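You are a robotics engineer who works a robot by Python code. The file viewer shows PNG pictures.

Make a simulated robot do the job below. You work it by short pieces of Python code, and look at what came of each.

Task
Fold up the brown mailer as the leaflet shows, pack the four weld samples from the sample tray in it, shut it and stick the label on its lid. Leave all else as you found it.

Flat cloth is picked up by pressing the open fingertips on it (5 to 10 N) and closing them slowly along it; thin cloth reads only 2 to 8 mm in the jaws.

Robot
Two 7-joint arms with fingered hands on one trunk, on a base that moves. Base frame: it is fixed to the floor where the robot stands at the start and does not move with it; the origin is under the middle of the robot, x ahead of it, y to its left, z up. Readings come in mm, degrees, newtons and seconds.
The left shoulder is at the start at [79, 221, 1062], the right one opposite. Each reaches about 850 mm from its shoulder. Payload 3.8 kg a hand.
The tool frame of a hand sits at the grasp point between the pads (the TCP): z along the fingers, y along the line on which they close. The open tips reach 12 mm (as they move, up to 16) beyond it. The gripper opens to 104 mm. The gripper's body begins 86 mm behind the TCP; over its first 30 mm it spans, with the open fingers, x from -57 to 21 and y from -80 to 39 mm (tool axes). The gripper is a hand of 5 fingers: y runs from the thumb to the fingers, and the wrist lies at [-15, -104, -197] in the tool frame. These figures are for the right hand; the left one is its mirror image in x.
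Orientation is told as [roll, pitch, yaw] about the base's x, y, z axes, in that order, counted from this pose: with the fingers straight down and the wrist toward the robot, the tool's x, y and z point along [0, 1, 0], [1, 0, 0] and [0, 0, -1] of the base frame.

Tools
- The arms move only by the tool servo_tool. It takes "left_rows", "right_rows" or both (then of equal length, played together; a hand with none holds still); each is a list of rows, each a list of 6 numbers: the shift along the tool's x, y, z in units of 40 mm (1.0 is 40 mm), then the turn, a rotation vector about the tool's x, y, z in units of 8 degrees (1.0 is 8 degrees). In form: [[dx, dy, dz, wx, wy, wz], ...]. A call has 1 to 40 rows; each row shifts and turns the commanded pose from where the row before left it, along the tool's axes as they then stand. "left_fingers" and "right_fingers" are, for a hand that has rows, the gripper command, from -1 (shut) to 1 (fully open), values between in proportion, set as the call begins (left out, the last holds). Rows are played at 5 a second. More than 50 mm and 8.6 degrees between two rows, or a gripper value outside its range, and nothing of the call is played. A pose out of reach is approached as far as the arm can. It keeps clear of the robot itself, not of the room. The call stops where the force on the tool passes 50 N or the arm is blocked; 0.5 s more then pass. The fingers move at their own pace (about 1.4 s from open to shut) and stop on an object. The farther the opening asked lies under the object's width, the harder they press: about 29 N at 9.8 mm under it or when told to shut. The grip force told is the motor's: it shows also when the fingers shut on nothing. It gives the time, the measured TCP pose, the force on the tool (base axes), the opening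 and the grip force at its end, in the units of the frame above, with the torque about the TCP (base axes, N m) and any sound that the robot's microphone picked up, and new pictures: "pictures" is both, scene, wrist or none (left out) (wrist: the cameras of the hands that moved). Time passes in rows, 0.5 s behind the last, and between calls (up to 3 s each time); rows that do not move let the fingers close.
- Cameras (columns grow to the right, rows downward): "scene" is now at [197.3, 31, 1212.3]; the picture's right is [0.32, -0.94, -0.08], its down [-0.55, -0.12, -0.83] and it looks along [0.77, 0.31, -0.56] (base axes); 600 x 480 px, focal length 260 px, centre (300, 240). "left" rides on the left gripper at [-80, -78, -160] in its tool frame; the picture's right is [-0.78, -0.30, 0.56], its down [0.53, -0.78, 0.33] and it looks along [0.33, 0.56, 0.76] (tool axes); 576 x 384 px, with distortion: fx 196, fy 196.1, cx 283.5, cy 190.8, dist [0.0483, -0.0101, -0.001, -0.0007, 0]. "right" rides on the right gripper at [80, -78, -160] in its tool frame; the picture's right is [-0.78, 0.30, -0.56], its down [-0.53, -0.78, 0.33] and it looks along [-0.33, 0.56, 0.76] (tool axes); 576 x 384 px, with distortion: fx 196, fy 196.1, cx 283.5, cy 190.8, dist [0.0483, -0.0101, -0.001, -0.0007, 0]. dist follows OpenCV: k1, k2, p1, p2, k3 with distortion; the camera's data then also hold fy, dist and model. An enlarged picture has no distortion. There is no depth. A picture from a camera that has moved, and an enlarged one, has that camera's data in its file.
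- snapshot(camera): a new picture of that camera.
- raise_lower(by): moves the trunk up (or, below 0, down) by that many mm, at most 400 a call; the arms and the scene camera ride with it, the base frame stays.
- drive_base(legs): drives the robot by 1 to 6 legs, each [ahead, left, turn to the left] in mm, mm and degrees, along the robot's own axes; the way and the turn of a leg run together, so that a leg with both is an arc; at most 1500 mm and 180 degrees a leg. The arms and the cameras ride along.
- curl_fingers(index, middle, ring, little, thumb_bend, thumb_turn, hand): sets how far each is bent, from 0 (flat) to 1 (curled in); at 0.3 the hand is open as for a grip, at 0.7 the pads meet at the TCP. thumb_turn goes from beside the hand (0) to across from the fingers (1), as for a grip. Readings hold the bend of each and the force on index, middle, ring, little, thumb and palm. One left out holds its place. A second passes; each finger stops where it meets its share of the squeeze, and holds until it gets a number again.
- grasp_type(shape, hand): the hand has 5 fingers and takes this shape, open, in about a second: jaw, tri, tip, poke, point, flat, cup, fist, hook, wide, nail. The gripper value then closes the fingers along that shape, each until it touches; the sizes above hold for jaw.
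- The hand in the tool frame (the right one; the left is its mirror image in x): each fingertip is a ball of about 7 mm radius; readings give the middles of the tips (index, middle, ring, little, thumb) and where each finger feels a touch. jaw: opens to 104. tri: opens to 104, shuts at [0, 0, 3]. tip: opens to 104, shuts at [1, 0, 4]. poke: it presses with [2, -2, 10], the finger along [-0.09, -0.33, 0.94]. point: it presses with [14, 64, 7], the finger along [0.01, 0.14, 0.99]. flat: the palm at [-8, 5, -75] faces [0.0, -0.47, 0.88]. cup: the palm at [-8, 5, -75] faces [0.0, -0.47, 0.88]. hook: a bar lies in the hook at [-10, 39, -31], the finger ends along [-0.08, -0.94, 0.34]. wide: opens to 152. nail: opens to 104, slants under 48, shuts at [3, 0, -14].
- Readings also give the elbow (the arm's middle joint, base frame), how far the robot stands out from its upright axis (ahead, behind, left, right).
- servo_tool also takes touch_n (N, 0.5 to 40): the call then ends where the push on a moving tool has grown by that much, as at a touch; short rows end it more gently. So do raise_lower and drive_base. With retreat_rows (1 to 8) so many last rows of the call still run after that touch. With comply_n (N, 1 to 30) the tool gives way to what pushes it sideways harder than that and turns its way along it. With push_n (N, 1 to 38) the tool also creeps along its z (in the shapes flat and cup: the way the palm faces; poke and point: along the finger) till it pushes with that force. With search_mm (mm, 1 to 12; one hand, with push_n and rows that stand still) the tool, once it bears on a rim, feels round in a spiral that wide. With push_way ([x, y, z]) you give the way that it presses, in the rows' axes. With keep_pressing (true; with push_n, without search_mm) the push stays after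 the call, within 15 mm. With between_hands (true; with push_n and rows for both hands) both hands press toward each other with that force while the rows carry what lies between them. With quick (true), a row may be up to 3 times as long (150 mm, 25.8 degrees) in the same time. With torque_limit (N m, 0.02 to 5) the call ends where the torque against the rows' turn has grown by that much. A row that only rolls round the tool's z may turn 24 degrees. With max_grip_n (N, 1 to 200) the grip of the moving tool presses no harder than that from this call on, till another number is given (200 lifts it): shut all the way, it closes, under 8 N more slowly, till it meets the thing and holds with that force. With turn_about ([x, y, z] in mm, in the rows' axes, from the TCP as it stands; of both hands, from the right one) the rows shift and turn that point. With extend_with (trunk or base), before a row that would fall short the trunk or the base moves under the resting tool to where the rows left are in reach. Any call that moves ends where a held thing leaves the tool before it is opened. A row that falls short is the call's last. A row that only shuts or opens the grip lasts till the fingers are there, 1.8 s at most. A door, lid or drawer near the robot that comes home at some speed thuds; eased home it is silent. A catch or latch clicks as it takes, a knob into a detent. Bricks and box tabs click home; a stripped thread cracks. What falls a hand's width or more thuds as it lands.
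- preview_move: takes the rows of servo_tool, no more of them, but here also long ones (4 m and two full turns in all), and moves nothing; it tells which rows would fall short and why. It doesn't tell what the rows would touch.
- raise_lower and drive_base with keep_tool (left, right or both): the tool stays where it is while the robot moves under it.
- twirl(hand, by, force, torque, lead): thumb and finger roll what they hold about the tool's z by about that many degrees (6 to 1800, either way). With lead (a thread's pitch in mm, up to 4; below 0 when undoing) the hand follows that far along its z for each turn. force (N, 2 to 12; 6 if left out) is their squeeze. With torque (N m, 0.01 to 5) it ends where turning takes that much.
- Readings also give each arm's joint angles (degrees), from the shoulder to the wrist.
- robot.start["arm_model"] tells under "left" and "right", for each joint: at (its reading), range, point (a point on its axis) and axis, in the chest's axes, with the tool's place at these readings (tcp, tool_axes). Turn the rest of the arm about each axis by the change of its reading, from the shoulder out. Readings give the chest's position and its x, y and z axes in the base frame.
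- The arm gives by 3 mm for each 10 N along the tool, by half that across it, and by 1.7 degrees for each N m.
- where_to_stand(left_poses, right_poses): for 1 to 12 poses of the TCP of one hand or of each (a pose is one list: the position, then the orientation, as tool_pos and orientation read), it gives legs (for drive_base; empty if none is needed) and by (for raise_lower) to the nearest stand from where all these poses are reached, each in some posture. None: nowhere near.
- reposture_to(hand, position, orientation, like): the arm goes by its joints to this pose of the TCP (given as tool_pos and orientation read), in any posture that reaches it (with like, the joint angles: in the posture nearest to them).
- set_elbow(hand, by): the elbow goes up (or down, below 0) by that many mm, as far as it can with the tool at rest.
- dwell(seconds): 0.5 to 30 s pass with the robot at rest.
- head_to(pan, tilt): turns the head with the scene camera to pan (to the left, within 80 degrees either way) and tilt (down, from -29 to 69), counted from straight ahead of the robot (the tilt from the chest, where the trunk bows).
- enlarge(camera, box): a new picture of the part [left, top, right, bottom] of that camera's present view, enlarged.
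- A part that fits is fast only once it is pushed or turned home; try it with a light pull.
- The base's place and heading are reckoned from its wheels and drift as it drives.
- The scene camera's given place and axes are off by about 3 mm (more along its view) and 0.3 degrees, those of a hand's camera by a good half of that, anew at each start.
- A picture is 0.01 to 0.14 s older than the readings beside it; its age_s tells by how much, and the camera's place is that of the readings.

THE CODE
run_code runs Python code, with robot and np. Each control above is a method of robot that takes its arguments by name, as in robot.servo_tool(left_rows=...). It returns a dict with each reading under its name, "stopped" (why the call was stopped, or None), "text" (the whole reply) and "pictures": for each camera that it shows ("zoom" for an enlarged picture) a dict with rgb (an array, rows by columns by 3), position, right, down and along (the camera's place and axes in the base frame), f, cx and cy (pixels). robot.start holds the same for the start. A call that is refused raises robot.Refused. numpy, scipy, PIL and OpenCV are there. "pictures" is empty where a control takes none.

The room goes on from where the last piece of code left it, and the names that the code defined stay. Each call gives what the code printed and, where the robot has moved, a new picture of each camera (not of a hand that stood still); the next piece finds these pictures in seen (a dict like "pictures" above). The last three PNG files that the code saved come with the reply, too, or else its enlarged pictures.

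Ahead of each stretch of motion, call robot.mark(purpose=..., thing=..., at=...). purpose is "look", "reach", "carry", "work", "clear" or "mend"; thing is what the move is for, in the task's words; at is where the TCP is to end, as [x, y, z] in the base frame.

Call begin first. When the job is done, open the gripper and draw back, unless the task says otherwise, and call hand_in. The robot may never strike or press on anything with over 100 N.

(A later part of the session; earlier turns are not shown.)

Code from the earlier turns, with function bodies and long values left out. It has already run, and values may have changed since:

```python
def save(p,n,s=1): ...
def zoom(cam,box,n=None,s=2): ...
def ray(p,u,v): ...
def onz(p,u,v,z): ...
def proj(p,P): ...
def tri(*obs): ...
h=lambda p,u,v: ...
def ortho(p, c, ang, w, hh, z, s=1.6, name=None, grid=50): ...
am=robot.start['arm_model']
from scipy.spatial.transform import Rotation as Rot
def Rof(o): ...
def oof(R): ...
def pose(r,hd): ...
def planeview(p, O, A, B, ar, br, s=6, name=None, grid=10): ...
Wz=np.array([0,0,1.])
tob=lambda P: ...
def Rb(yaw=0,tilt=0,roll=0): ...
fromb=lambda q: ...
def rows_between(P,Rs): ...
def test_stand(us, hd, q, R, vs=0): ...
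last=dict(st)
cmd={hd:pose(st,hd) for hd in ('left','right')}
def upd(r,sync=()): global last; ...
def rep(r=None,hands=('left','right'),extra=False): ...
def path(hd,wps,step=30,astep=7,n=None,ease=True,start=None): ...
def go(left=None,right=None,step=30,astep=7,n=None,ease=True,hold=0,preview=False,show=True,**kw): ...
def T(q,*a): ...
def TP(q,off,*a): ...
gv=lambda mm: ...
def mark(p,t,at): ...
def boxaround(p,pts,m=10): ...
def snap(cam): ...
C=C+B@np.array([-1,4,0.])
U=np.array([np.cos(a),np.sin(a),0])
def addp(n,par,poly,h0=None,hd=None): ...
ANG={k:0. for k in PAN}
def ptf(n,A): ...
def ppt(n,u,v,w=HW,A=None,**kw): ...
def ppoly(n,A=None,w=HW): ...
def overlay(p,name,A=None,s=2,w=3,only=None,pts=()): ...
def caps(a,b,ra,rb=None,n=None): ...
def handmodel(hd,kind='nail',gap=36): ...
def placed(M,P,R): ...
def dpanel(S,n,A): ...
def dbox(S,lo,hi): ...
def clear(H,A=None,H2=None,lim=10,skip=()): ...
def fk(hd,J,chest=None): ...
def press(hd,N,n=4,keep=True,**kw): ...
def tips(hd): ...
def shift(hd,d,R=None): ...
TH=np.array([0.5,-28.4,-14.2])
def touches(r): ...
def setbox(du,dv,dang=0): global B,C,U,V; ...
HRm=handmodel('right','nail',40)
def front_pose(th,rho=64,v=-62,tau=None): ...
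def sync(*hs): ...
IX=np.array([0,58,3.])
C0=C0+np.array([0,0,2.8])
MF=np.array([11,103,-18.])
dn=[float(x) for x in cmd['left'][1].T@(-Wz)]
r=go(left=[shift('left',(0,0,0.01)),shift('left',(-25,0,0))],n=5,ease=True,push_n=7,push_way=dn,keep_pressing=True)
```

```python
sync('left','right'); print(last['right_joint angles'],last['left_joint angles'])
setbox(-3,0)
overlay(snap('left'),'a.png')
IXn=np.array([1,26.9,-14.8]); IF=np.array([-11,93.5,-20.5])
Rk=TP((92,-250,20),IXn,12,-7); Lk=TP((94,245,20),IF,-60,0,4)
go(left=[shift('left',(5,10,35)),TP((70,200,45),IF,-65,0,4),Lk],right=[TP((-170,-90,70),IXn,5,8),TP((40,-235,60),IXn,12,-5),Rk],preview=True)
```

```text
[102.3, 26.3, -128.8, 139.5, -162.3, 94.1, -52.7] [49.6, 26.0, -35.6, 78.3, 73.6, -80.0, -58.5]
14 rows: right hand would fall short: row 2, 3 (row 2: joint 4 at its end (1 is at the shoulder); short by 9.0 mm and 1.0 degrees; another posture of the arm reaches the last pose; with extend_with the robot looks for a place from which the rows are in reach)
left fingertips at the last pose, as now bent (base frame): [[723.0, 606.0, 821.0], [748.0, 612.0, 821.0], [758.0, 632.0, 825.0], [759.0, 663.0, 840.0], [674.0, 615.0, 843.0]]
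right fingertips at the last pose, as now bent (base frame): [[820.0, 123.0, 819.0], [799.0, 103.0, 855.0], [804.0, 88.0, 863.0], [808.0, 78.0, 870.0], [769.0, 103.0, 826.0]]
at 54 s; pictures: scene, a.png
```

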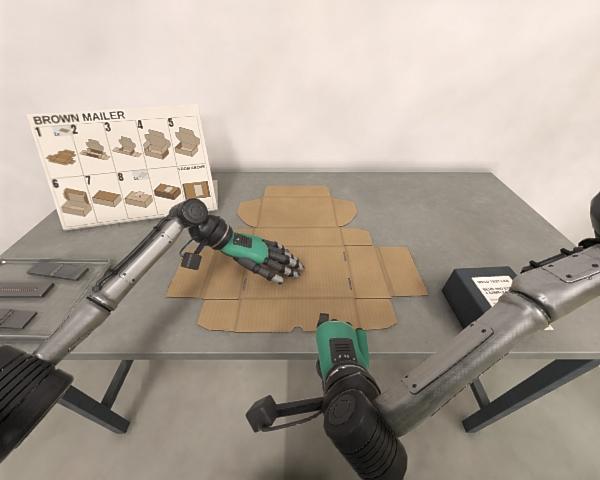

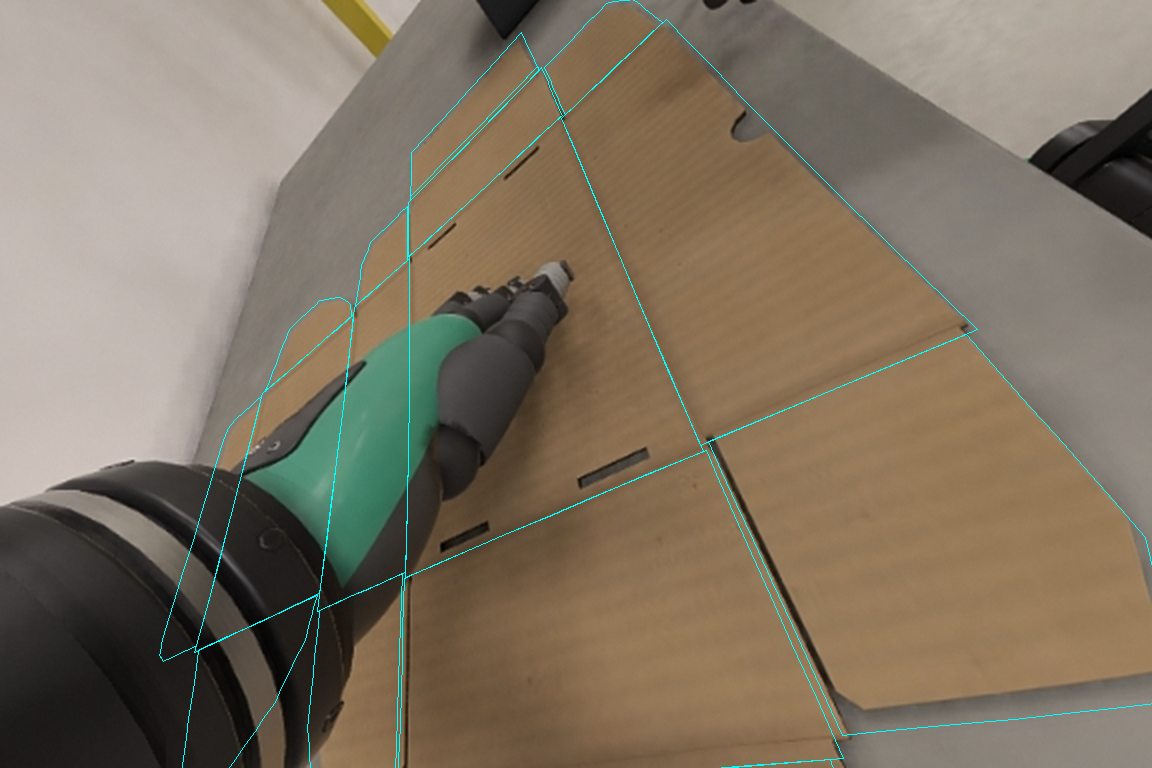

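```python
Lw=[shift('left',(5,10,35)),TP((70,200,45),IF,-65,0,4),Lk]; Rw=[TP((-110,-60,55),IXn,3,8),TP((50,-225,55),IXn,12,-5),Rk]
r=go(left=Lw,right=Rw,preview=True)
assert 'every row' in r['text']
mark('reach','side flaps of the brown mailer',Rk[0])
r=go(left=Lw,right=Rw); sync('left','right'); print(tips('left')[:3],tips('right')[[0,4]], last['right_joint angles'])
r=go(left=[shift('left',(0,0,-17))],n=4,ease=False,touch_n=3); touches(r)
r=go(right=[shift('right',(0,0,-17))],n=4,ease=False,touch_n=2.5); touches(r); print(tips('left')[:3],tips('right')[[0,4]])
overlay(snap('left'),'a.png'); overlay(snap('right'),'b.png')
```

```text
14 rows: every row is in reach
left fingertips at the last pose, as now bent (base frame): [[723.0, 606.0, 821.0], [748.0, 612.0, 821.0], [758.0, 632.0, 825.0], [759.0, 663.0, 840.0], [674.0, 615.0, 843.0]]
right fingertips at the last pose, as now bent (base frame): [[819.0, 123.0, 819.0], [799.0, 103.0, 855.0], [803.0, 88.0, 863.0], [808.0, 78.0, 870.0], [769.0, 102.0, 826.0]]
  > left joints allow a turn about the tool's z of: [20.0, -180.0]
  > right joints allow a turn about the tool's z of: [110.0, 0.0]
left t 57.8 q [ 58.8 332.7  -1.3] yaw,tilt,roll [-60.5  -0.9   4.3] F [ 0.1 -0.   1.2] gap 0.0 ff [0.0, 0.0, 0.0, 0.1, 0.0, 0.0] lag [-0.8 -0.5  1.6]
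right t 57.8 q [  65.6 -256.2    7.4] yaw,tilt,roll [12.1 -7.1 -0.1] F [ 0.2  0.6 -0.4] gap 40.3 ff [0.0, 0.0, 0.0, 0.0, 0.1, 0.0] lag [-1.2 -0.7  1.2]
[[ 95.1 242.1  20.9]
 [118.6 244.5  16.6]
 [134.1 262.1  23.3]] [[  93.2 -249.2   18.3]
 [  39.9 -259.4   25.8]] [107.8, 43.7, -122.7, 77.7, -91.4, 37.5, -153.9]
  > left joints allow a turn about the tool's z of: [20.0, -180.0]
left t 59.0 q [ 58.6 332.  -15.1] yaw,tilt,roll [-60.4  -0.5   4.4] F [0.  0.6 2.4] gap 0.0 ff [0.0, 2.5, 0.0, 0.1, 0.0, 0.0] lag [ 0.2  0.7 -3.2]
['left_touch: [-, [10.5, 106.5, -15.0], -, -, -]']
STOPPED stopped in row 4 (right hand): the force on the tool changed by as much as was asked; the commanded pose now lies on the row's line, as far along as the tool got
  > right joints allow a turn about the tool's z of: [100.0, 0.0]
  > stopped in row 4 (right hand): the force on the tool changed by as much as was asked; the commanded pose now lies on the row's line, as far along as the tool got
right t 60.5 q [  66.6 -255.5   -2.5] yaw,tilt,roll [12.  -6.9 -0.1] F [-0.2  0.6  2.2] gap 40.2 ff [1.7, 0.1, 0.0, 0.1, 0.0, 0.1] lag [0. 0. 0.]
['left_touch: [-, [10.1, 105.1, -11.4], -, -, -]', 'right_touch: [[4.8, 22.9, -6.1], -, -, -, -]']
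[[ 95.1 241.2  10.4]
 [119.2 245.3   4.5]
 [134.  261.2  13.1]] [[  93.8 -247.7    8.4]
 [  40.8 -258.7   15.8]]
at 60 s; pictures: scene, right, left, a.png, b.png
```

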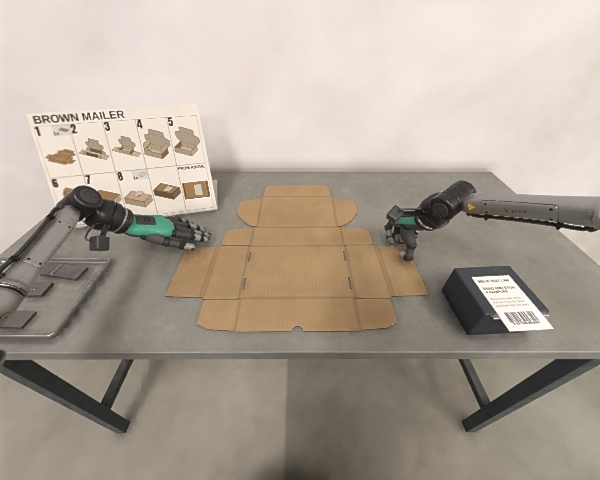

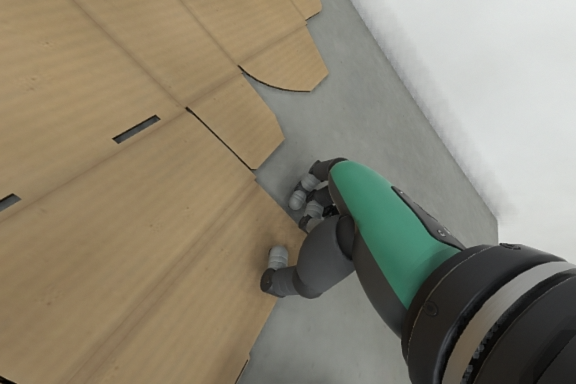

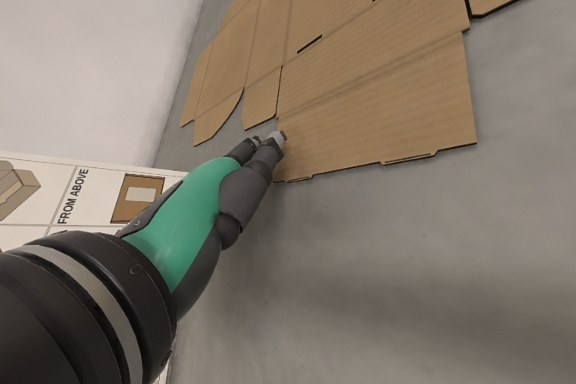

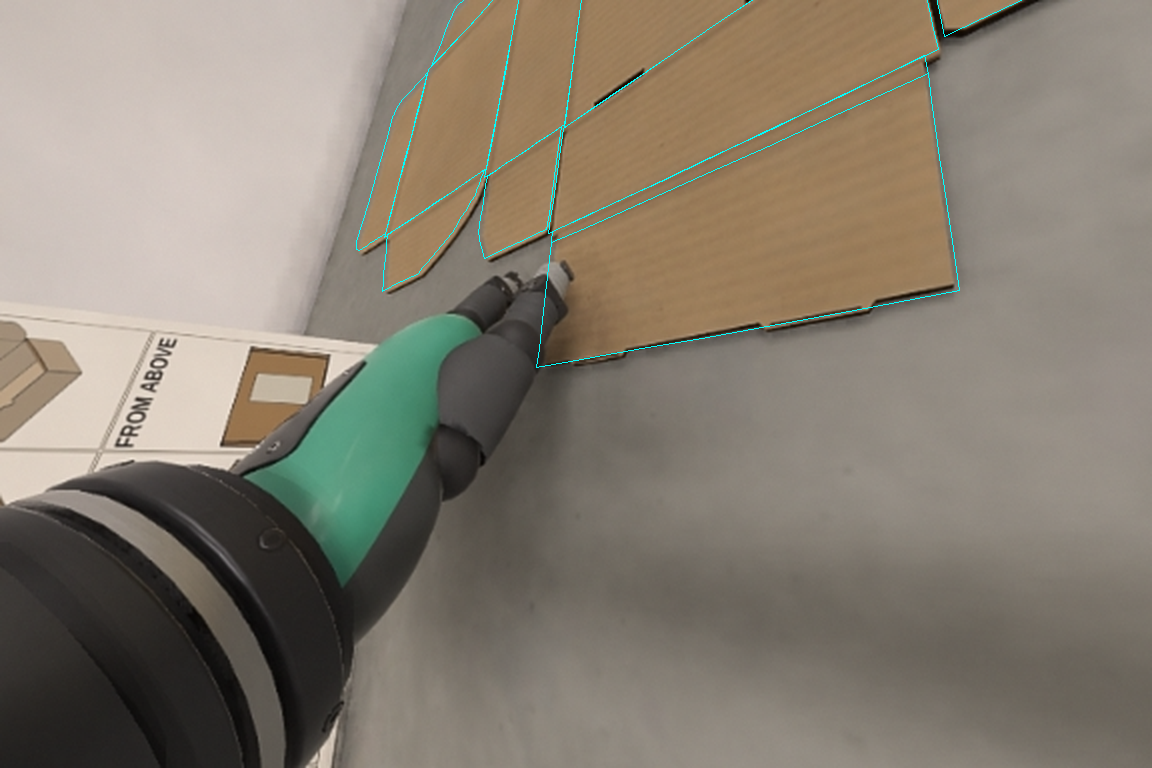

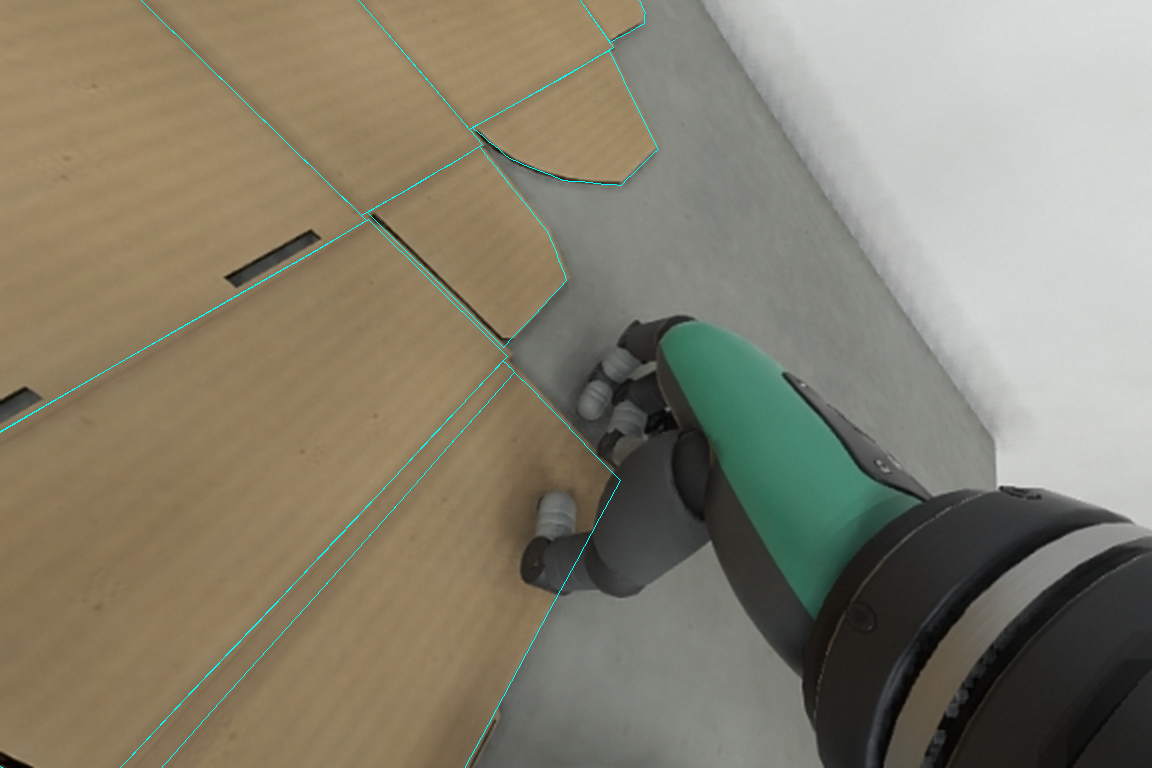

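```python
mark('carry','brown mailer',cmd['right'][0]-90*U)
r=go(left=[shift('left',(-35,0,0)),shift('left',(-35-80,0,0))],right=[shift('right',(-10,0,0))],n=1,preview=True) if 0 else None
r=go(left=[shift('left',(-33,0,0))],right=[shift('right',(-7,0,0))],n=3,ease=False,show=False)
r=go(left=[shift('left',(-82,0,0))],right=[shift('right',(-82,0,0))],n=8); touches(r); print(tips('left')[:3],tips('right')[[0,4]])
setbox(-83,0)
overlay(snap('left'),'a.png'); overlay(snap('right'),'b.png')
```

```text
> left joints allow a turn about the tool's z of: [130.0, -270.0]
  > right joints allow a turn about the tool's z of: [160.0, -10.0]
left t 63.7 q [-56.7 329.3 -14.4] yaw,tilt,roll [-60.2   0.2   4.5] F [1.2 0.1 3.3] gap 95.9 ff [1.1, 2.2, 0.0, 0.1, 0.1, 0.1] lag [ 0.5  3.3 -3.9]
right t 63.7 q [ -24.7 -255.5   -4.2] yaw,tilt,roll [12.  -7.  -0.2] F [ 0.4 -0.6  0.4] gap 40.8 ff [0.9, 0.0, 0.0, 0.1, 0.0, 0.1] lag [ 2.4 -0.   1.7]
['left_touch: [[-12.0, 96.3, -18.0], [8.2, 104.2, -16.1], -, -, -]', 'right_touch: [[4.1, 23.7, -8.0], -, -, -, -]']
[[-21.  239.3   9.5]
 [  4.5 242.    6.5]
 [ 18.6 259.5  12.2]] [[   2.9 -248.2    6.9]
 [ -50.5 -258.6   14.2]]
at 64 s; pictures: scene, right, left, a.png, b.png
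```

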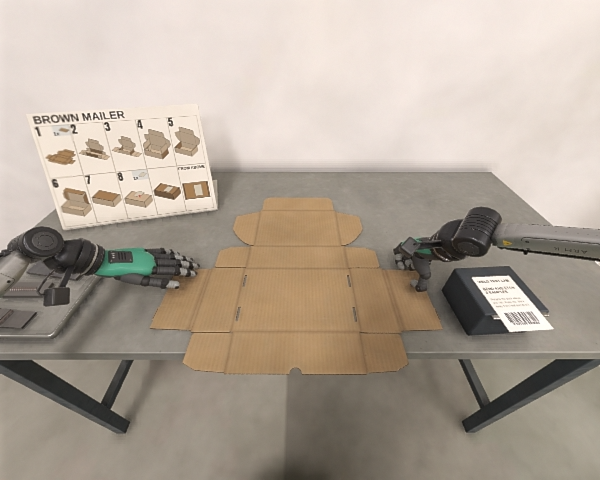

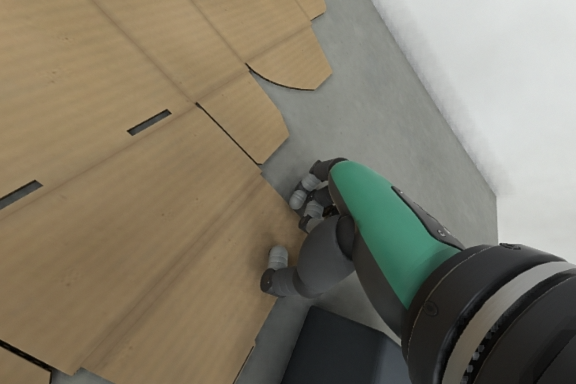

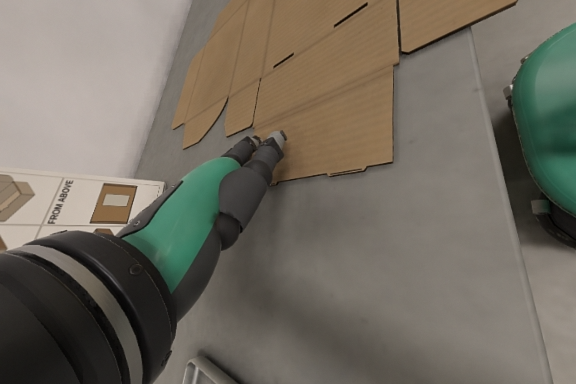

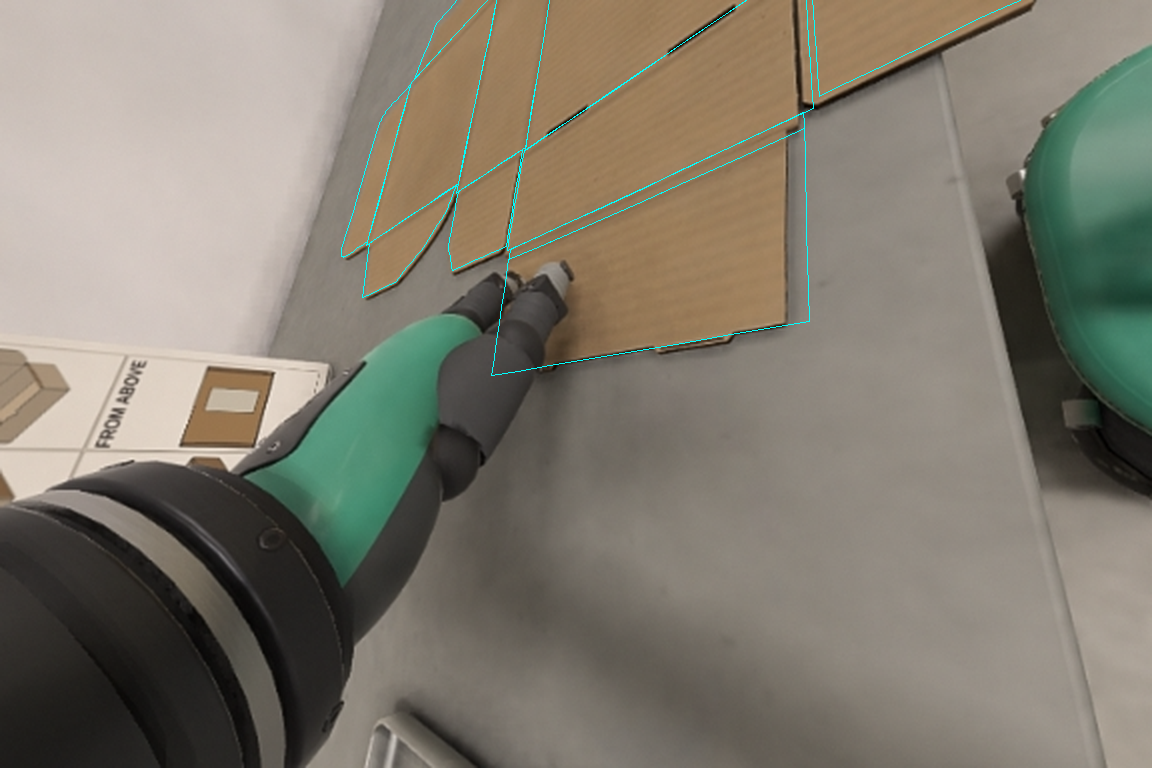

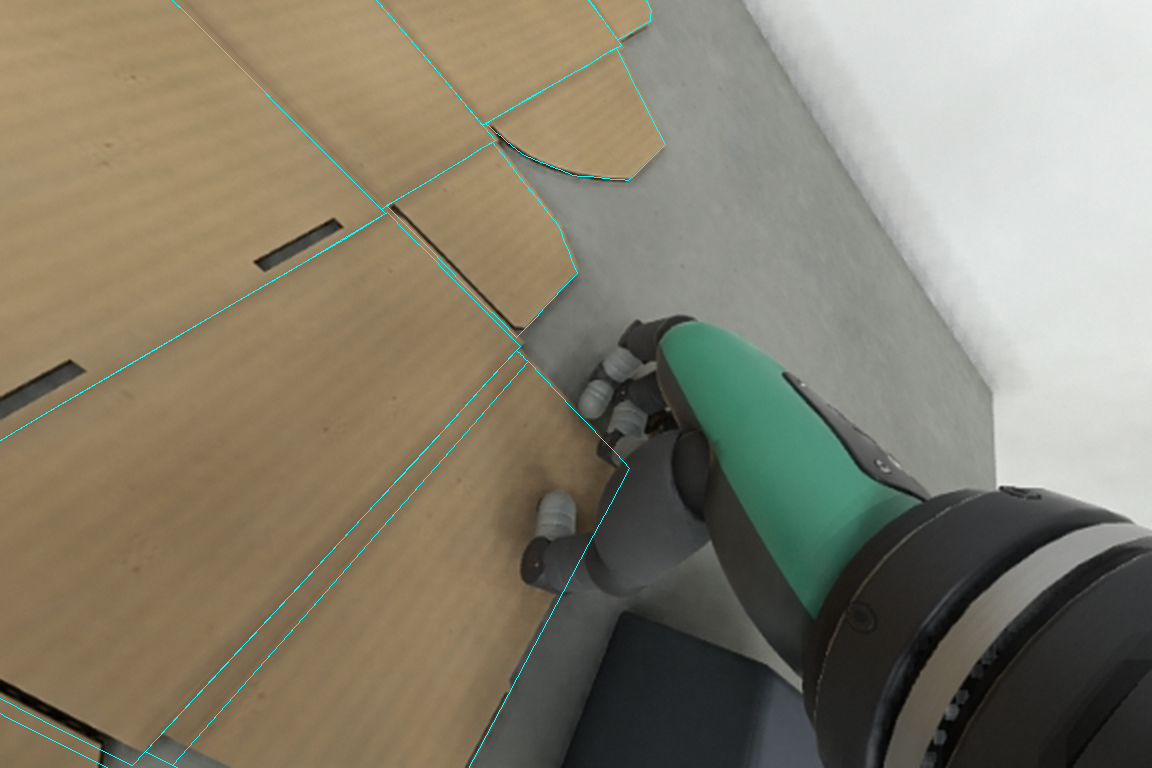

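```python
setbox(-80.5,2,-0.3); sync('left','right')
print(last['right_joint angles'],last['left_joint angles'])
from scipy.optimize import least_squares
def ik(hd,P,R,seed,elbow_w=None):
    lo,hi=np.array(am[hd]['range']).T
    def f(J):
        p,r,pts=fk(hd,J)
        e=np.r_[p-P,Rot.from_matrix(r@R.T).as_rotvec()*200]
        return np.r_[e,(J-seed)*0.003 if elbow_w is None else [(pts[3][2]-C[2]-elbow_w)*0.2]]
    s=least_squares(f,np.clip(seed,lo+1,hi-1),bounds=(lo,hi),xtol=1e-4,ftol=1e-5)
    p,r,pts=fk(hd,s.x); return s.x,np.linalg.norm(f(s.x)[:6]),tob(pts[3])
posesR={'pre':TP((-168,-62,-15),TH,0,35),'f60':front_pose(60),'f115':front_pose(115),'lever':T((-148,-40,12),90,0),'ear':T((-170,-170,50),45,0),'side':TP((-142,-255,-12),TH,20,30),'roll':T((-80,-100,40),90,0),'now':cmd['right']}
for seed in ([30,40,0,110,70,-80,0],[60,40,-40,110,-110,90,-120]):
  print('seed',seed)
  for k,(P,R) in posesR.items():
    for ew in (120,220):
        J,e,el=ik('right',P,R,np.array(seed,float),ew); print('  ',k,J.round(),round(e),el.round())
```

```text
[110.5, 58.3, -124.6, 101.8, -111.6, 39.9, -136.6] [24.2, 52.7, -11.6, 91.9, 81.5, -70.8, -56.1]
seed [30, 40, 0, 110, 70, -80, 0]
   pre [-40.  -2. -31. 134. -71. -26.  50.] 0 [-639. -201.  120.]
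   pre [  79.   28. -132.  134.  -21. -112.  120.] 0 [-189. -343.  220.]
   f60 [ 35.  42. -75. 140. -32. -90.  77.] 0 [-325. -400.  120.]
   f60 [  74.   41. -108.  140.  -16. -101.  101.] 0 [-223. -397.  220.]
   f115 [ 37.  40. -68. 134. -29. -83.  74.] 0 [-313. -392.  120.]
   f115 [  73.   43. -100.  134.  -15.  -93.   97.] 0 [-228. -403.  220.]
   lever [ 32.  40. -42. 126.  67. -78. -32.] 0 [-322. -399.  120.]
   lever [ 63.  53. -75. 126.  79. -56. -24.] 0 [-270. -444.  220.]
   ear [ -5.  44.   2. 144.  57. -81.  -7.] 22 [-458. -431.  120.]
   ear [ -5.  69.  -3. 144.  65. -61.   5.] 22 [-432. -499.  220.]
   side [-37.  19.  16. 137.  56. -30. -35.] 0 [-614. -329.  120.]
   side [-49.  55.  14. 137. -16. -13.  60.] 0 [-557. -471.  220.]
   roll [ 34.  37. -28. 115.  75. -88. -43.] 0 [-310. -390.  120.]
   roll [ 59.  55. -60. 115.  92. -66. -41.] 0 [-282. -452.  220.]
   now [ 31.  37. -19. 102.  38. -79.  11.] 0 [-320. -397.  120.]
   now [ 55.  58. -56. 102.  54. -62.  28.] 0 [-299. -463.  220.]
seed [60, 40, -40, 110, -110, 90, -120]
   pre [ 102.   -1. -147.  132. -164.  115.  -24.] 10 [-143. -203.  318.]
   pre [ 103.   -1. -147.  133. -164.  115.  -24.] 8 [-143. -203.  322.]
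   f60 [ 106.   19. -129.  138. -164.  108.  -49.] 22 [-152. -302.  344.]
   f60 [ 110.   17. -133.  138. -164.  106.  -44.] 14 [-151. -293.  362.]
   f115 [ 109.   23. -127.  131. -164.   98.  -54.] 25 [-159. -320.  360.]
   f115 [ 114.   20. -133.  132. -164.   97.  -48.] 17 [-157. -305.  381.]
   lever [  97.   50. -113.  133. -119.   38. -172.] 38 [-229. -435.  311.]
   lever [ 110.   47. -126.  132. -115.   28. -172.] 30 [-219. -423.  353.]
   ear [   3.   63.   -9.  144. -120.   69. -172.] 25 [-422. -485.  190.]
   ear [  -1.   73.   -8.  144. -115.   59. -172.] 22 [-422. -505.  235.]
   side [ -43.   40.   13.  137. -153.   16. -172.] 4 [-591. -421.  173.]
   side [ 116.  116. -147.  138. -164.    9. -139.] 36 [-539. -496.  272.]
   roll [ 127.   49. -142.  129. -114.   18. -172.] 62 [-242. -434.  407.]
   roll [ 132.   44. -147.  129. -112.   13. -172.] 58 [-237. -419.  428.]
   now [  31.   37.  -19.  102. -142.   79. -169.] 0 [-320. -397.  120.]
   now [  55.   58.  -56.  102. -126.   62. -152.] 0 [-299. -463.  220.]
at 64 s; pictures: none, as the robot has not moved
```

```python
def front_pose(th,rho=65,v=-32,yaw=20,tau=35):
    return TP(ppt('front',-81-rho,v,-7.5,front=th),TH,yaw,tau)
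Rpre=TP((-170,-38,-16),TH,20,35)
for k,(P,R) in {'pre':Rpre,'f0':front_pose(0),'f60':front_pose(60),'f115':front_pose(115)}.items():
    for ew in (130,170,210):
        J,e,el=ik('right',P,R,np.array([50,40,-80,135,0,-90,70.]),ew); print('  ',k,J.round(),round(e),el.round())
Rup=T((45,-235,110),15,0); Rhi=T((-60,-70,110),25,15)
J0,e,_=ik('right',*Rup,np.array(last['right_joint angles'])); J1,e1,el=ik('right',*Rhi,np.array([50,40,-60,125,20,-85,40.]),170); print(J0,e,J1,e1,el)
for s in np.linspace(0,1,11):
    P,R,pts=fk('right',J0+(J1-J0)*s); H=placed(HRm,P,R); allS=np.vstack(list(H.values()))
    print(round(s,1),tob(P).round(),'low',round((allS[:,2]-allS[:,3]).min()),'cam',H['cam'][0,:3].round(),'wrist',tob(pts[5]).round(),'elbow',tob(pts[3]).round())
print(tob(seen['scene']['position']))
```

```text
pre [ 25.  50. -81. 136. -48. -64.  83.] 0 [-373. -433.  130.]
   pre [  53.   49. -108.  136.  -43.  -76.   96.] 0 [-293. -428.  170.]
   pre [  73.   42. -126.  136.  -38.  -85.  106.] 0 [-234. -404.  210.]
   f0 [ 30.  49. -80. 135. -43. -64.  82.] 0 [-355. -427.  130.]
   f0 [  53.   48. -103.  135.  -39.  -73.   93.] 0 [-289. -425.  170.]
   f0 [  72.   43. -120.  135.  -34.  -80.  104.] 0 [-238. -408.  210.]
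   f60 [ 30.  47. -70. 141. -29. -65.  70.] 0 [-347. -423.  130.]
   f60 [ 49.  50. -87. 141. -28. -71.  81.] 0 [-299. -432.  170.]
   f60 [  67.   49. -103.  141.  -25.  -75.   91.] 0 [-259. -429.  210.]
   f115 [ 35.  44. -63. 134. -19. -60.  66.] 0 [-324. -411.  130.]
   f115 [ 50.  48. -77. 134. -18. -64.  77.] 0 [-288. -425.  170.]
   f115 [ 65.  49. -92. 134. -17. -66.  86.] 0 [-258. -428.  210.]
[ 121.6   66.4 -119.3  114.3 -109.4   48.1 -138.5] 5.358521959618807e-05 [ 42.1  50.3 -47.3 141.5  26.  -74.   46.3] 5.9246814566798126e-08 [-308.1 -437.8  170. ]
0.0 [  45. -235.  110.] low 117 cam [ -60. -175.  280.] wrist [ -52. -277.  307.] elbow [-300. -484.  370.]
0.1 [  15. -120.  128.] low 132 cam [ -54. -147.  324.] wrist [ -62. -248.  296.] elbow [-288. -479.  356.]
0.2 [-11. -35. 179.] low 149 cam [ -37. -149.  352.] wrist [ -74. -222.  286.] elbow [-278. -475.  340.]
0.3 [-20.  11. 243.] low 173 cam [ -15. -169.  347.] wrist [ -89. -199.  278.] elbow [-271. -470.  322.]
0.4 [ -9.  22. 296.] low 206 cam [  -5. -187.  307.] wrist [-104. -180.  272.] elbow [-266. -465.  301.]
0.5 [ 15.   7. 320.] low 221 cam [ -19. -186.  248.] wrist [-120. -164.  269.] elbow [-264. -460.  280.]
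0.6 [ 39. -19. 309.] low 168 cam [ -60. -164.  195.] wrist [-136. -153.  267.] elbow [-266. -455.  257.]
0.7 [ 48. -44. 268.] low 143 cam [-117. -126.  170.] wrist [-151. -146.  268.] elbow [-271. -451.  235.]
0.8 [ 34. -61. 212.] low 153 cam [-170.  -87.  180.] wrist [-166. -143.  269.] elbow [-280. -446.  212.]
0.9 [ -3. -68. 155.] low 141 cam [-203.  -59.  214.] wrist [-179. -143.  271.] elbow [-292. -442.  190.]
1.0 [-60. -70. 110.] low 109 cam [-211.  -47.  252.] wrist [-191. -148.  274.] elbow [-308. -438.  170.]
[-332.6   -6.   469.5]
at 64 s; pictures: none, as the robot has not moved
```

```python
def flatmodel(hd):
    M=handmodel('right'); M={k:M[k] for k in ('wrist','cam','palm')}
    M['index']=caps((10,28,-66),(11,93.5,-21),10,7)
    M['others']=np.vstack([caps((-10,32,-66),(-11,104,-18),10,7),caps((-27,28,-66),(-32,91,-18),10,7),caps((-42,20,-68),(-57,68,-29),9,6.5)])
    M['thumb']=np.vstack([caps((8,-24,-95),(32,10,-72),16,13),caps((32,10,-72),(49,52,-45),11,7.5)])
    if hd=='left': M={k:v*np.array([-1,1,1,1]) for k,v in M.items()}
    return M
FL=flatmodel('left')
Lhold=TP((25,10,8),MF,-85,0,1); HL=placed(FL,*Lhold)
Rhi=T((-105,-55,75),22,25)
J1,e1,el=ik('right',*Rhi,np.array([50,40,-60,125,20,-85,40.]),170); print(J1,e1,el)
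for s in np.linspace(0,1,11):
    P,R,pts=fk('right',J0+(J1-J0)*s); print(round(s,1),tob(P).round(),clear(placed(HRm,P,R),None,HL,lim=25)[:2])
for th in (0,20,45,70,90,115): print(th,clear(placed(HRm,*front_pose(th)),dict(ANG,front=th),HL,lim=6),clear(HL,dict(ANG,front=th),lim=8,skip=('base',)))
```

```text
[ 41.9  53.3 -68.6 144.   -4.9 -68.3  65.8] 21.959320733353394 [-320.2 -444.7  170. ]
0.0 [  45. -235.  110.] []
0.1 [  12. -131.  110.] []
0.2 [-18. -51. 138.] []
0.3 [-34.  -0. 180.] []
0.4 [-33.  21. 217.] []
0.5 [-20.  19. 235.] []
0.6 [ -7.   4. 227.] []
0.7 [ -3. -14. 196.] []
0.8 [-16. -29. 152.] []
0.9 [-45. -39. 105.] []
1.0 [-89. -46.  64.] []
0 [(-1, 'thumb', 'front')] [(1, 'others', 'table')]
20 [(-1, 'thumb', 'front')] [(1, 'others', 'table')]
45 [(-1, 'thumb', 'front')] [(1, 'others', 'table')]
70 [(-1, 'thumb', 'front')] [(1, 'others', 'table')]
90 [(0, 'thumb', 'front')] [(1, 'others', 'table')]
115 [(0, 'thumb', 'front')] [(1, 'others', 'table')]
at 64 s; pictures: none, as the robot has not moved
```

```python
Rhi=T((-65,-45,75),18,18)
J1,e1,el=ik('right',*Rhi,np.array([50,40,-60,125,20,-85,40.]),175); print(J1,e1,el)
mark('reach','brown mailer',Lhold[0])
r=go(left=[shift('left',(5,-5,35)),TP((35,50,45),MF,-80,0,2),TP((25,10,22),MF,-85,0,1)],right=[shift('right',(6,0,40)),Rup]); sync('left','right')
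r=go(left=[shift('left',(0,0,-14))],n=3,ease=False,touch_n=4,show=False); r=press('left',14,n=3); touches(r)
mark('reach','front wall of the brown mailer',Rpre[0])
r=upd(robot.reposture_to(hand='right',position=[float(x) for x in Rhi[0]],orientation=[float(x) for x in oof(Rhi[1])],like=[float(x) for x in J1]),sync=('right',)); rep(r,extra=True)
go(right=[TP((-150,-38,35),TH,20,30),TP((-176,-38,14),TH,20,35),TP((-176,-38,-14),TH,20,35),front_pose(-8),front_pose(30),front_pose(70),front_pose(115)],preview=True)
```

```text
[ 50.5  48.  -67.3 139.8   8.5 -76.7  64.1] 9.366959653405342e-07 [-284.3 -425.4  175. ]
  > left joints allow a turn about the tool's z of: [140.0, -150.0]
  > right joints allow a turn about the tool's z of: [330.0, -10.0]
left t 66.2 q [  5.8 113.4   0.5] yaw,tilt,roll [-85.3  -0.6   0.7] F [0.2 0.4 0.3] gap 95.9 ff [0.1, 0.0, 0.0, 0.0, 0.0, 0.1] lag [-0.5 -1.8  3.3]
right t 66.2 q [  46.5 -235.5  110.9] yaw,tilt,roll [15.1 -0.1  0.2] F [-0.2 -1.4  0.4] gap 40.6 ff [0.0, 0.1, 0.0, 0.0, 0.1, 0.0] lag [-1.5  0.5 -0.9]
  > left joints allow a turn about the tool's z of: [130.0, -160.0]
left t 68.4 q [  4.3 116.2 -18.3] yaw,tilt,roll [-85.1   0.8   0.9] F [0.4 0.2 6.5] gap 0.0 ff [1.7, 4.2, 0.6, 0.1, 0.0, 0.0] lag [0. 0. 0.]
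['left_touch: [[-10.6, 97.5, -20.5], [10.6, 110.7, -19.2], [32.5, 97.6, -19.1], -, -]']
left t 73.1 q [  4.6 115.8 -18.2] yaw,tilt,roll [-85.2   2.6   1.3] F [ 1.  -4.6 14.7] gap 0.0 ff [0.0, 14.8, 0.0, 0.0, 0.1, 0.1] lag [-0.2  0.4 -0.1]
   tips [[-12.1, 96.5, -24.7], [10.7, 106.5, -19.2], [33.0, 97.9, -23.7], [53.8, 75.1, -37.3], [-41.0, 55.9, -46.4]] bend [0.0, 0.0, 0.0, 0.01, 0.7, 0.0] 
   J [39.2, 34.3, -31.6, 93.4, 76.2, -78.9, -56.9] elbow [-290.5  368.2  128.9]
right t 73.1 q [-65.7 -44.7  75. ] yaw,tilt,roll [18.1 18.2  0. ] F [0.6 0.5 0. ] gap 40.6 ff [0.0, 0.0, 0.0, 0.0, 0.0, 0.1] lag [0. 0. 0.]
   tips [[1.3, 27.0, -14.5], [-9.4, -4.4, -46.9], [-25.2, -7.6, -55.1], [-35.0, -7.4, -60.3], [2.2, -27.9, -15.1]] bend [0.64, 0.93, 0.95, 0.96, 0.43, 1.0] 
   J [47.8, 47.1, -64.8, 139.5, 8.0, -76.6, 62.1] elbow [-289.2 -422.6  165.5]
11 rows: every row is in reach
right fingertips at the last pose, as now bent (base frame): [[588.0, 316.0, 896.0], [555.0, 285.0, 905.0], [557.0, 268.0, 910.0], [559.0, 256.0, 914.0], [548.0, 294.0, 865.0]]
at 73 s; pictures: scene, right, left
```

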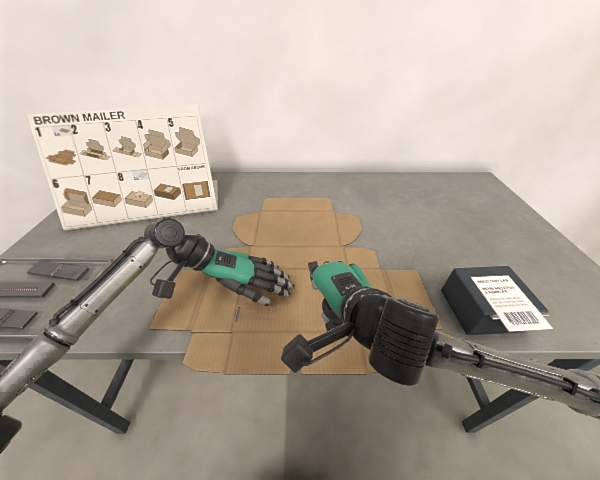

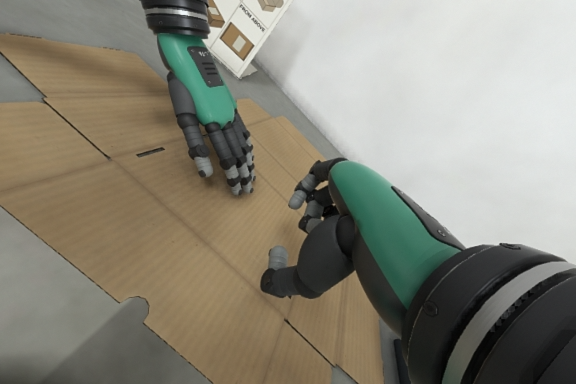

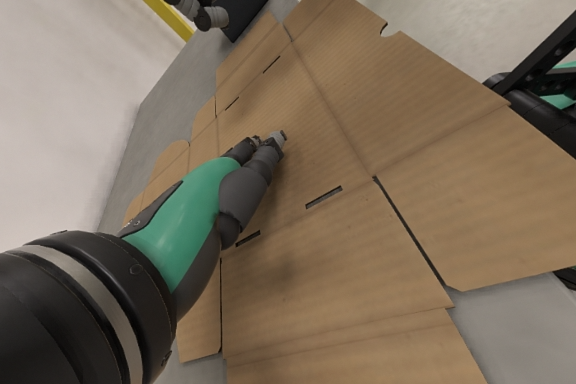

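```python
TH=np.array([1.3,-28.2,-15.])
def front_pose(th,rho=64,v=-8,yaw=12,tau=35):
    return TP(ppt('front',-81-rho,v,-7.5,front=th),TH,yaw,tau)
HL=placed(FL,*pose(last,'left'))
for th in (0,20,45,70,90,115): print(th,clear(placed(HRm,*front_pose(th)),dict(ANG,front=th),HL,lim=6))
W=[TP((-155,-20,35),TH,14,30),TP((-177,-14,14),TH,12,35),TP((-177,-14,-14),TH,12,35),front_pose(-7)]
r=go(right=W+[front_pose(t) for t in (0,15,30,45,60,75,90,115)],preview=True); assert 'every row' in r['text']
r=go(right=W,step=14)
mark('work','front wall of the brown mailer',front_pose(112)[0])
r=go(right=[front_pose(t) for t in range(0,61,10)],step=10,hold=2); touches(r); rep(r,('left',))
overlay(snap('left'),'a.png',dict(ANG,front=60))
```

```text
0 [(-1, 'thumb', 'front')]
20 [(-1, 'thumb', 'front')]
45 [(-1, 'thumb', 'front')]
70 [(-1, 'thumb', 'front')]
90 [(-1, 'thumb', 'front')]
115 [(0, 'thumb', 'front')]
12 rows: every row is in reach
right fingertips at the last pose, as now bent (base frame): [[586.0, 334.0, 894.0], [549.0, 307.0, 903.0], [549.0, 290.0, 908.0], [550.0, 278.0, 912.0], [544.0, 317.0, 863.0]]
  > right joints allow a turn about the tool's z of: [100.0, -120.0]
right t 76.2 q [-111.6   -3.4  -10.9] yaw,tilt,roll [11.8 34.8 -0.2] F [0.8 1.  0.3] gap 40.6 ff [0.0, 0.1, 0.0, 0.0, 0.1, 0.0] lag [-0.5  0.7 -0.4]
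  > right joints allow a turn about the tool's z of: [80.0, -330.0]
right t 78.8 q [-90.2  -1.5  55.8] yaw,tilt,roll [11.9 34.9 -0.3] F [-4.  -1.2 -3.6] gap 40.9 ff [0.0, 0.1, 0.0, 0.0, 5.5, 0.0] lag [ 0.7 -1.1  0.5]
['left_touch: [-, [11.1, 105.4, -15.0], -, -, -]', 'right_touch: [-, -, -, -, [2.7, -23.0, -16.1]]']
  > right joints allow a turn about the tool's z of: [80.0, -330.0]
left t 78.8 q [  5.5 115.9 -13.6] yaw,tilt,roll [-84.9   2.8   1.5] F [ 1.2 -1.9 15.6] gap 95.7 ff [0.2, 15.6, 0.0, 0.1, 0.1, 0.0] lag [-1.2  0.3 -4.7]
at 79 s; pictures: scene, right, left, a.png
```

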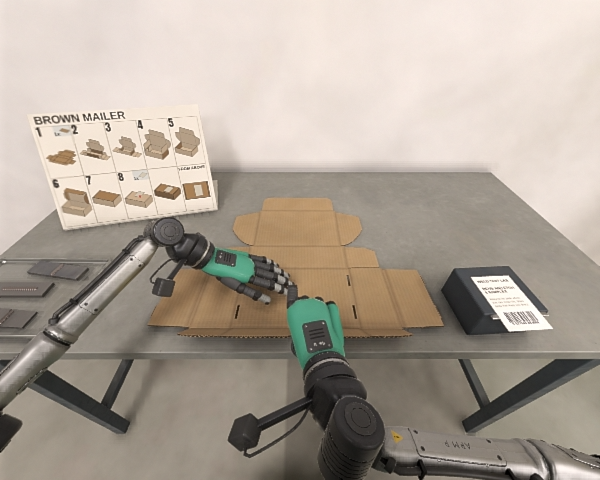

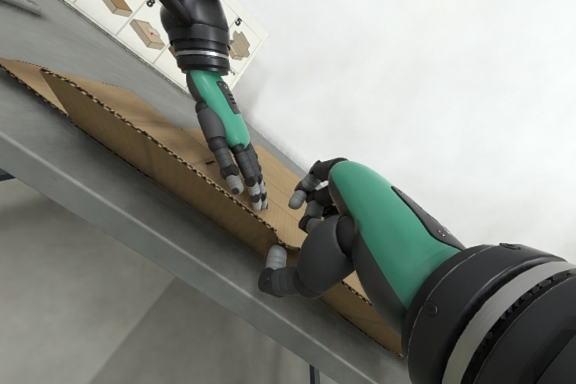

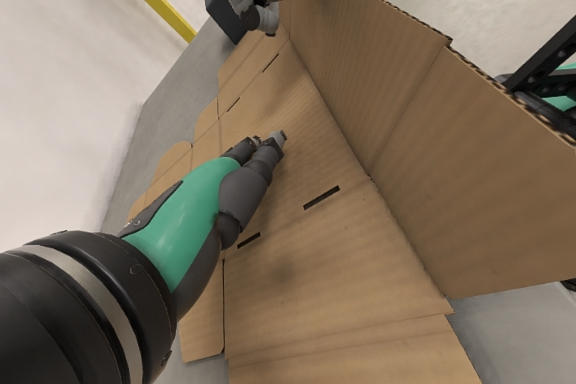

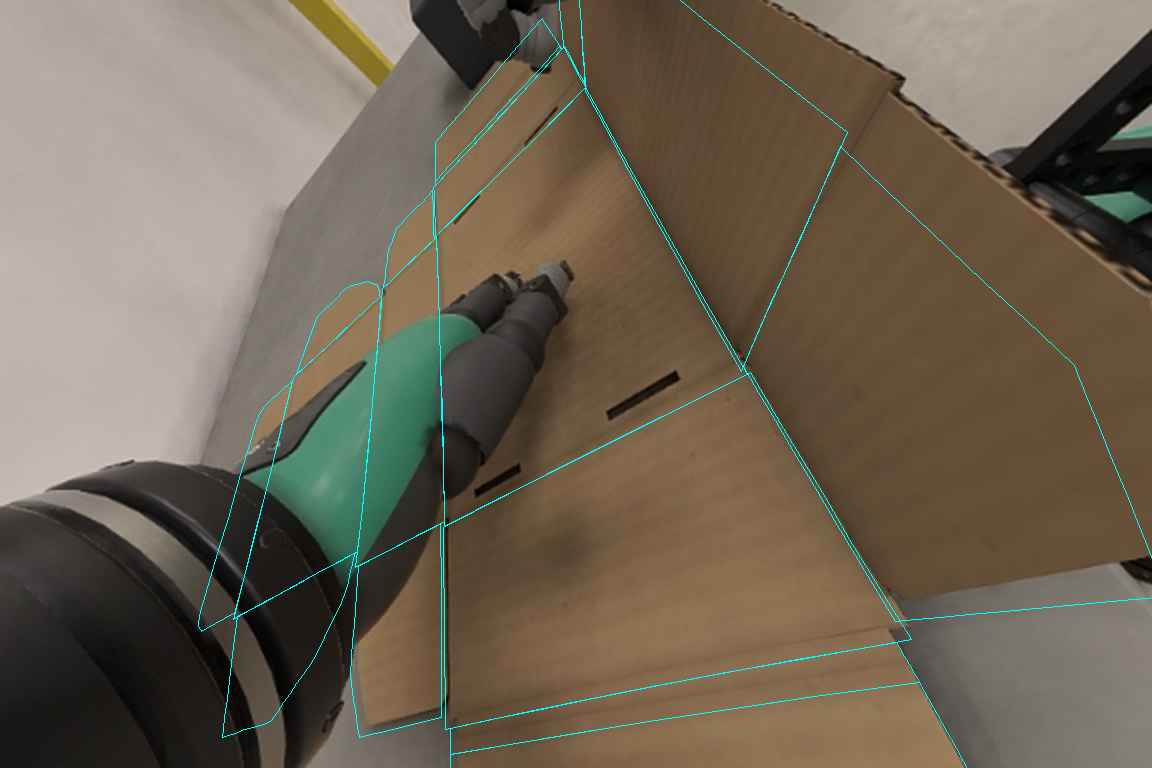

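```python
r=go(right=[front_pose(t) for t in (70,80,90,100,110)],step=10,hold=2); touches(r); rep(r,('left',))
overlay(snap('left'),'a.png',dict(ANG,front=110))
```

```text
> right joints allow a turn about the tool's z of: [90.0, -320.0]
right t 80.8 q [-37.3  -0.7  71.3] yaw,tilt,roll [11.9 34.7 -0. ] F [-2.9  1.4  0.1] gap 41.5 ff [0.0, 0.1, 0.0, 0.0, 3.4, 0.1] lag [ 1.1 -2.  -2.7]
['left_touch: [-, [10.6, 105.2, -14.9], -, -, -]', 'right_touch: [-, -, -, -, [1.8, -22.9, -6.9]]']
  > right joints allow a turn about the tool's z of: [90.0, -320.0]
left t 80.8 q [  7.2 117.5 -16.9] yaw,tilt,roll [-84.9   2.2   1.3] F [ 2.2 -1.3 13.3] gap 95.7 ff [0.1, 12.9, 0.0, 0.0, 0.0, 0.1] lag [-2.9 -1.3 -1.4]
at 81 s; pictures: scene, right, a.png
```

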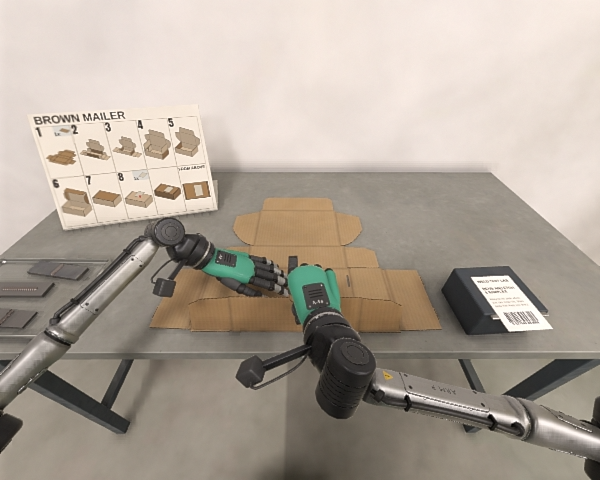

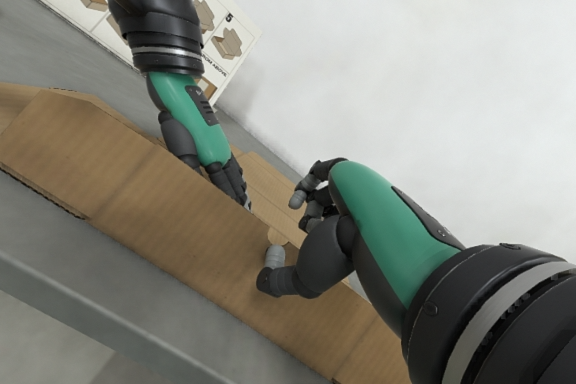

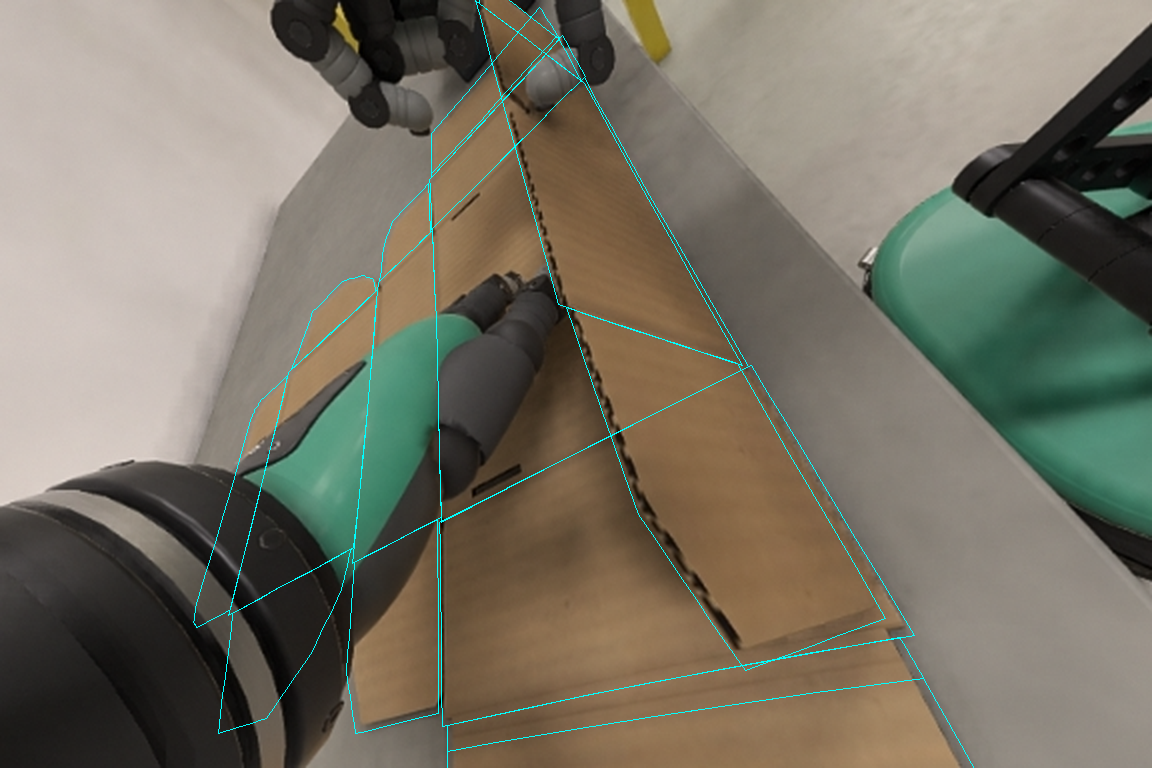

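```python
mark('clear','front wall of the brown mailer',front_pose(78)[0])
r=go(right=[front_pose(t) for t in (100,90,78)],step=12,hold=2); touches(r)
sl=snap('left'); overlay(sl,'a.png',dict(ANG,front=80))
```

```text
> right joints allow a turn about the tool's z of: [90.0, -330.0]
right t 82.7 q [-71.   -1.9  67. ] yaw,tilt,roll [11.9 34.7 -0.1] F [-1.9  1.7  0.1] gap 40.5 ff [0.1, 0.1, 0.0, 0.0, 1.2, 0.1] lag [-0.8 -0.8 -0.9]
['left_touch: [-, [10.6, 106.2, -16.6], -, -, -]', 'right_touch: [-, -, -, -, [1.6, -23.0, -7.2]]']
at 83 s; pictures: scene, right, a.png
```

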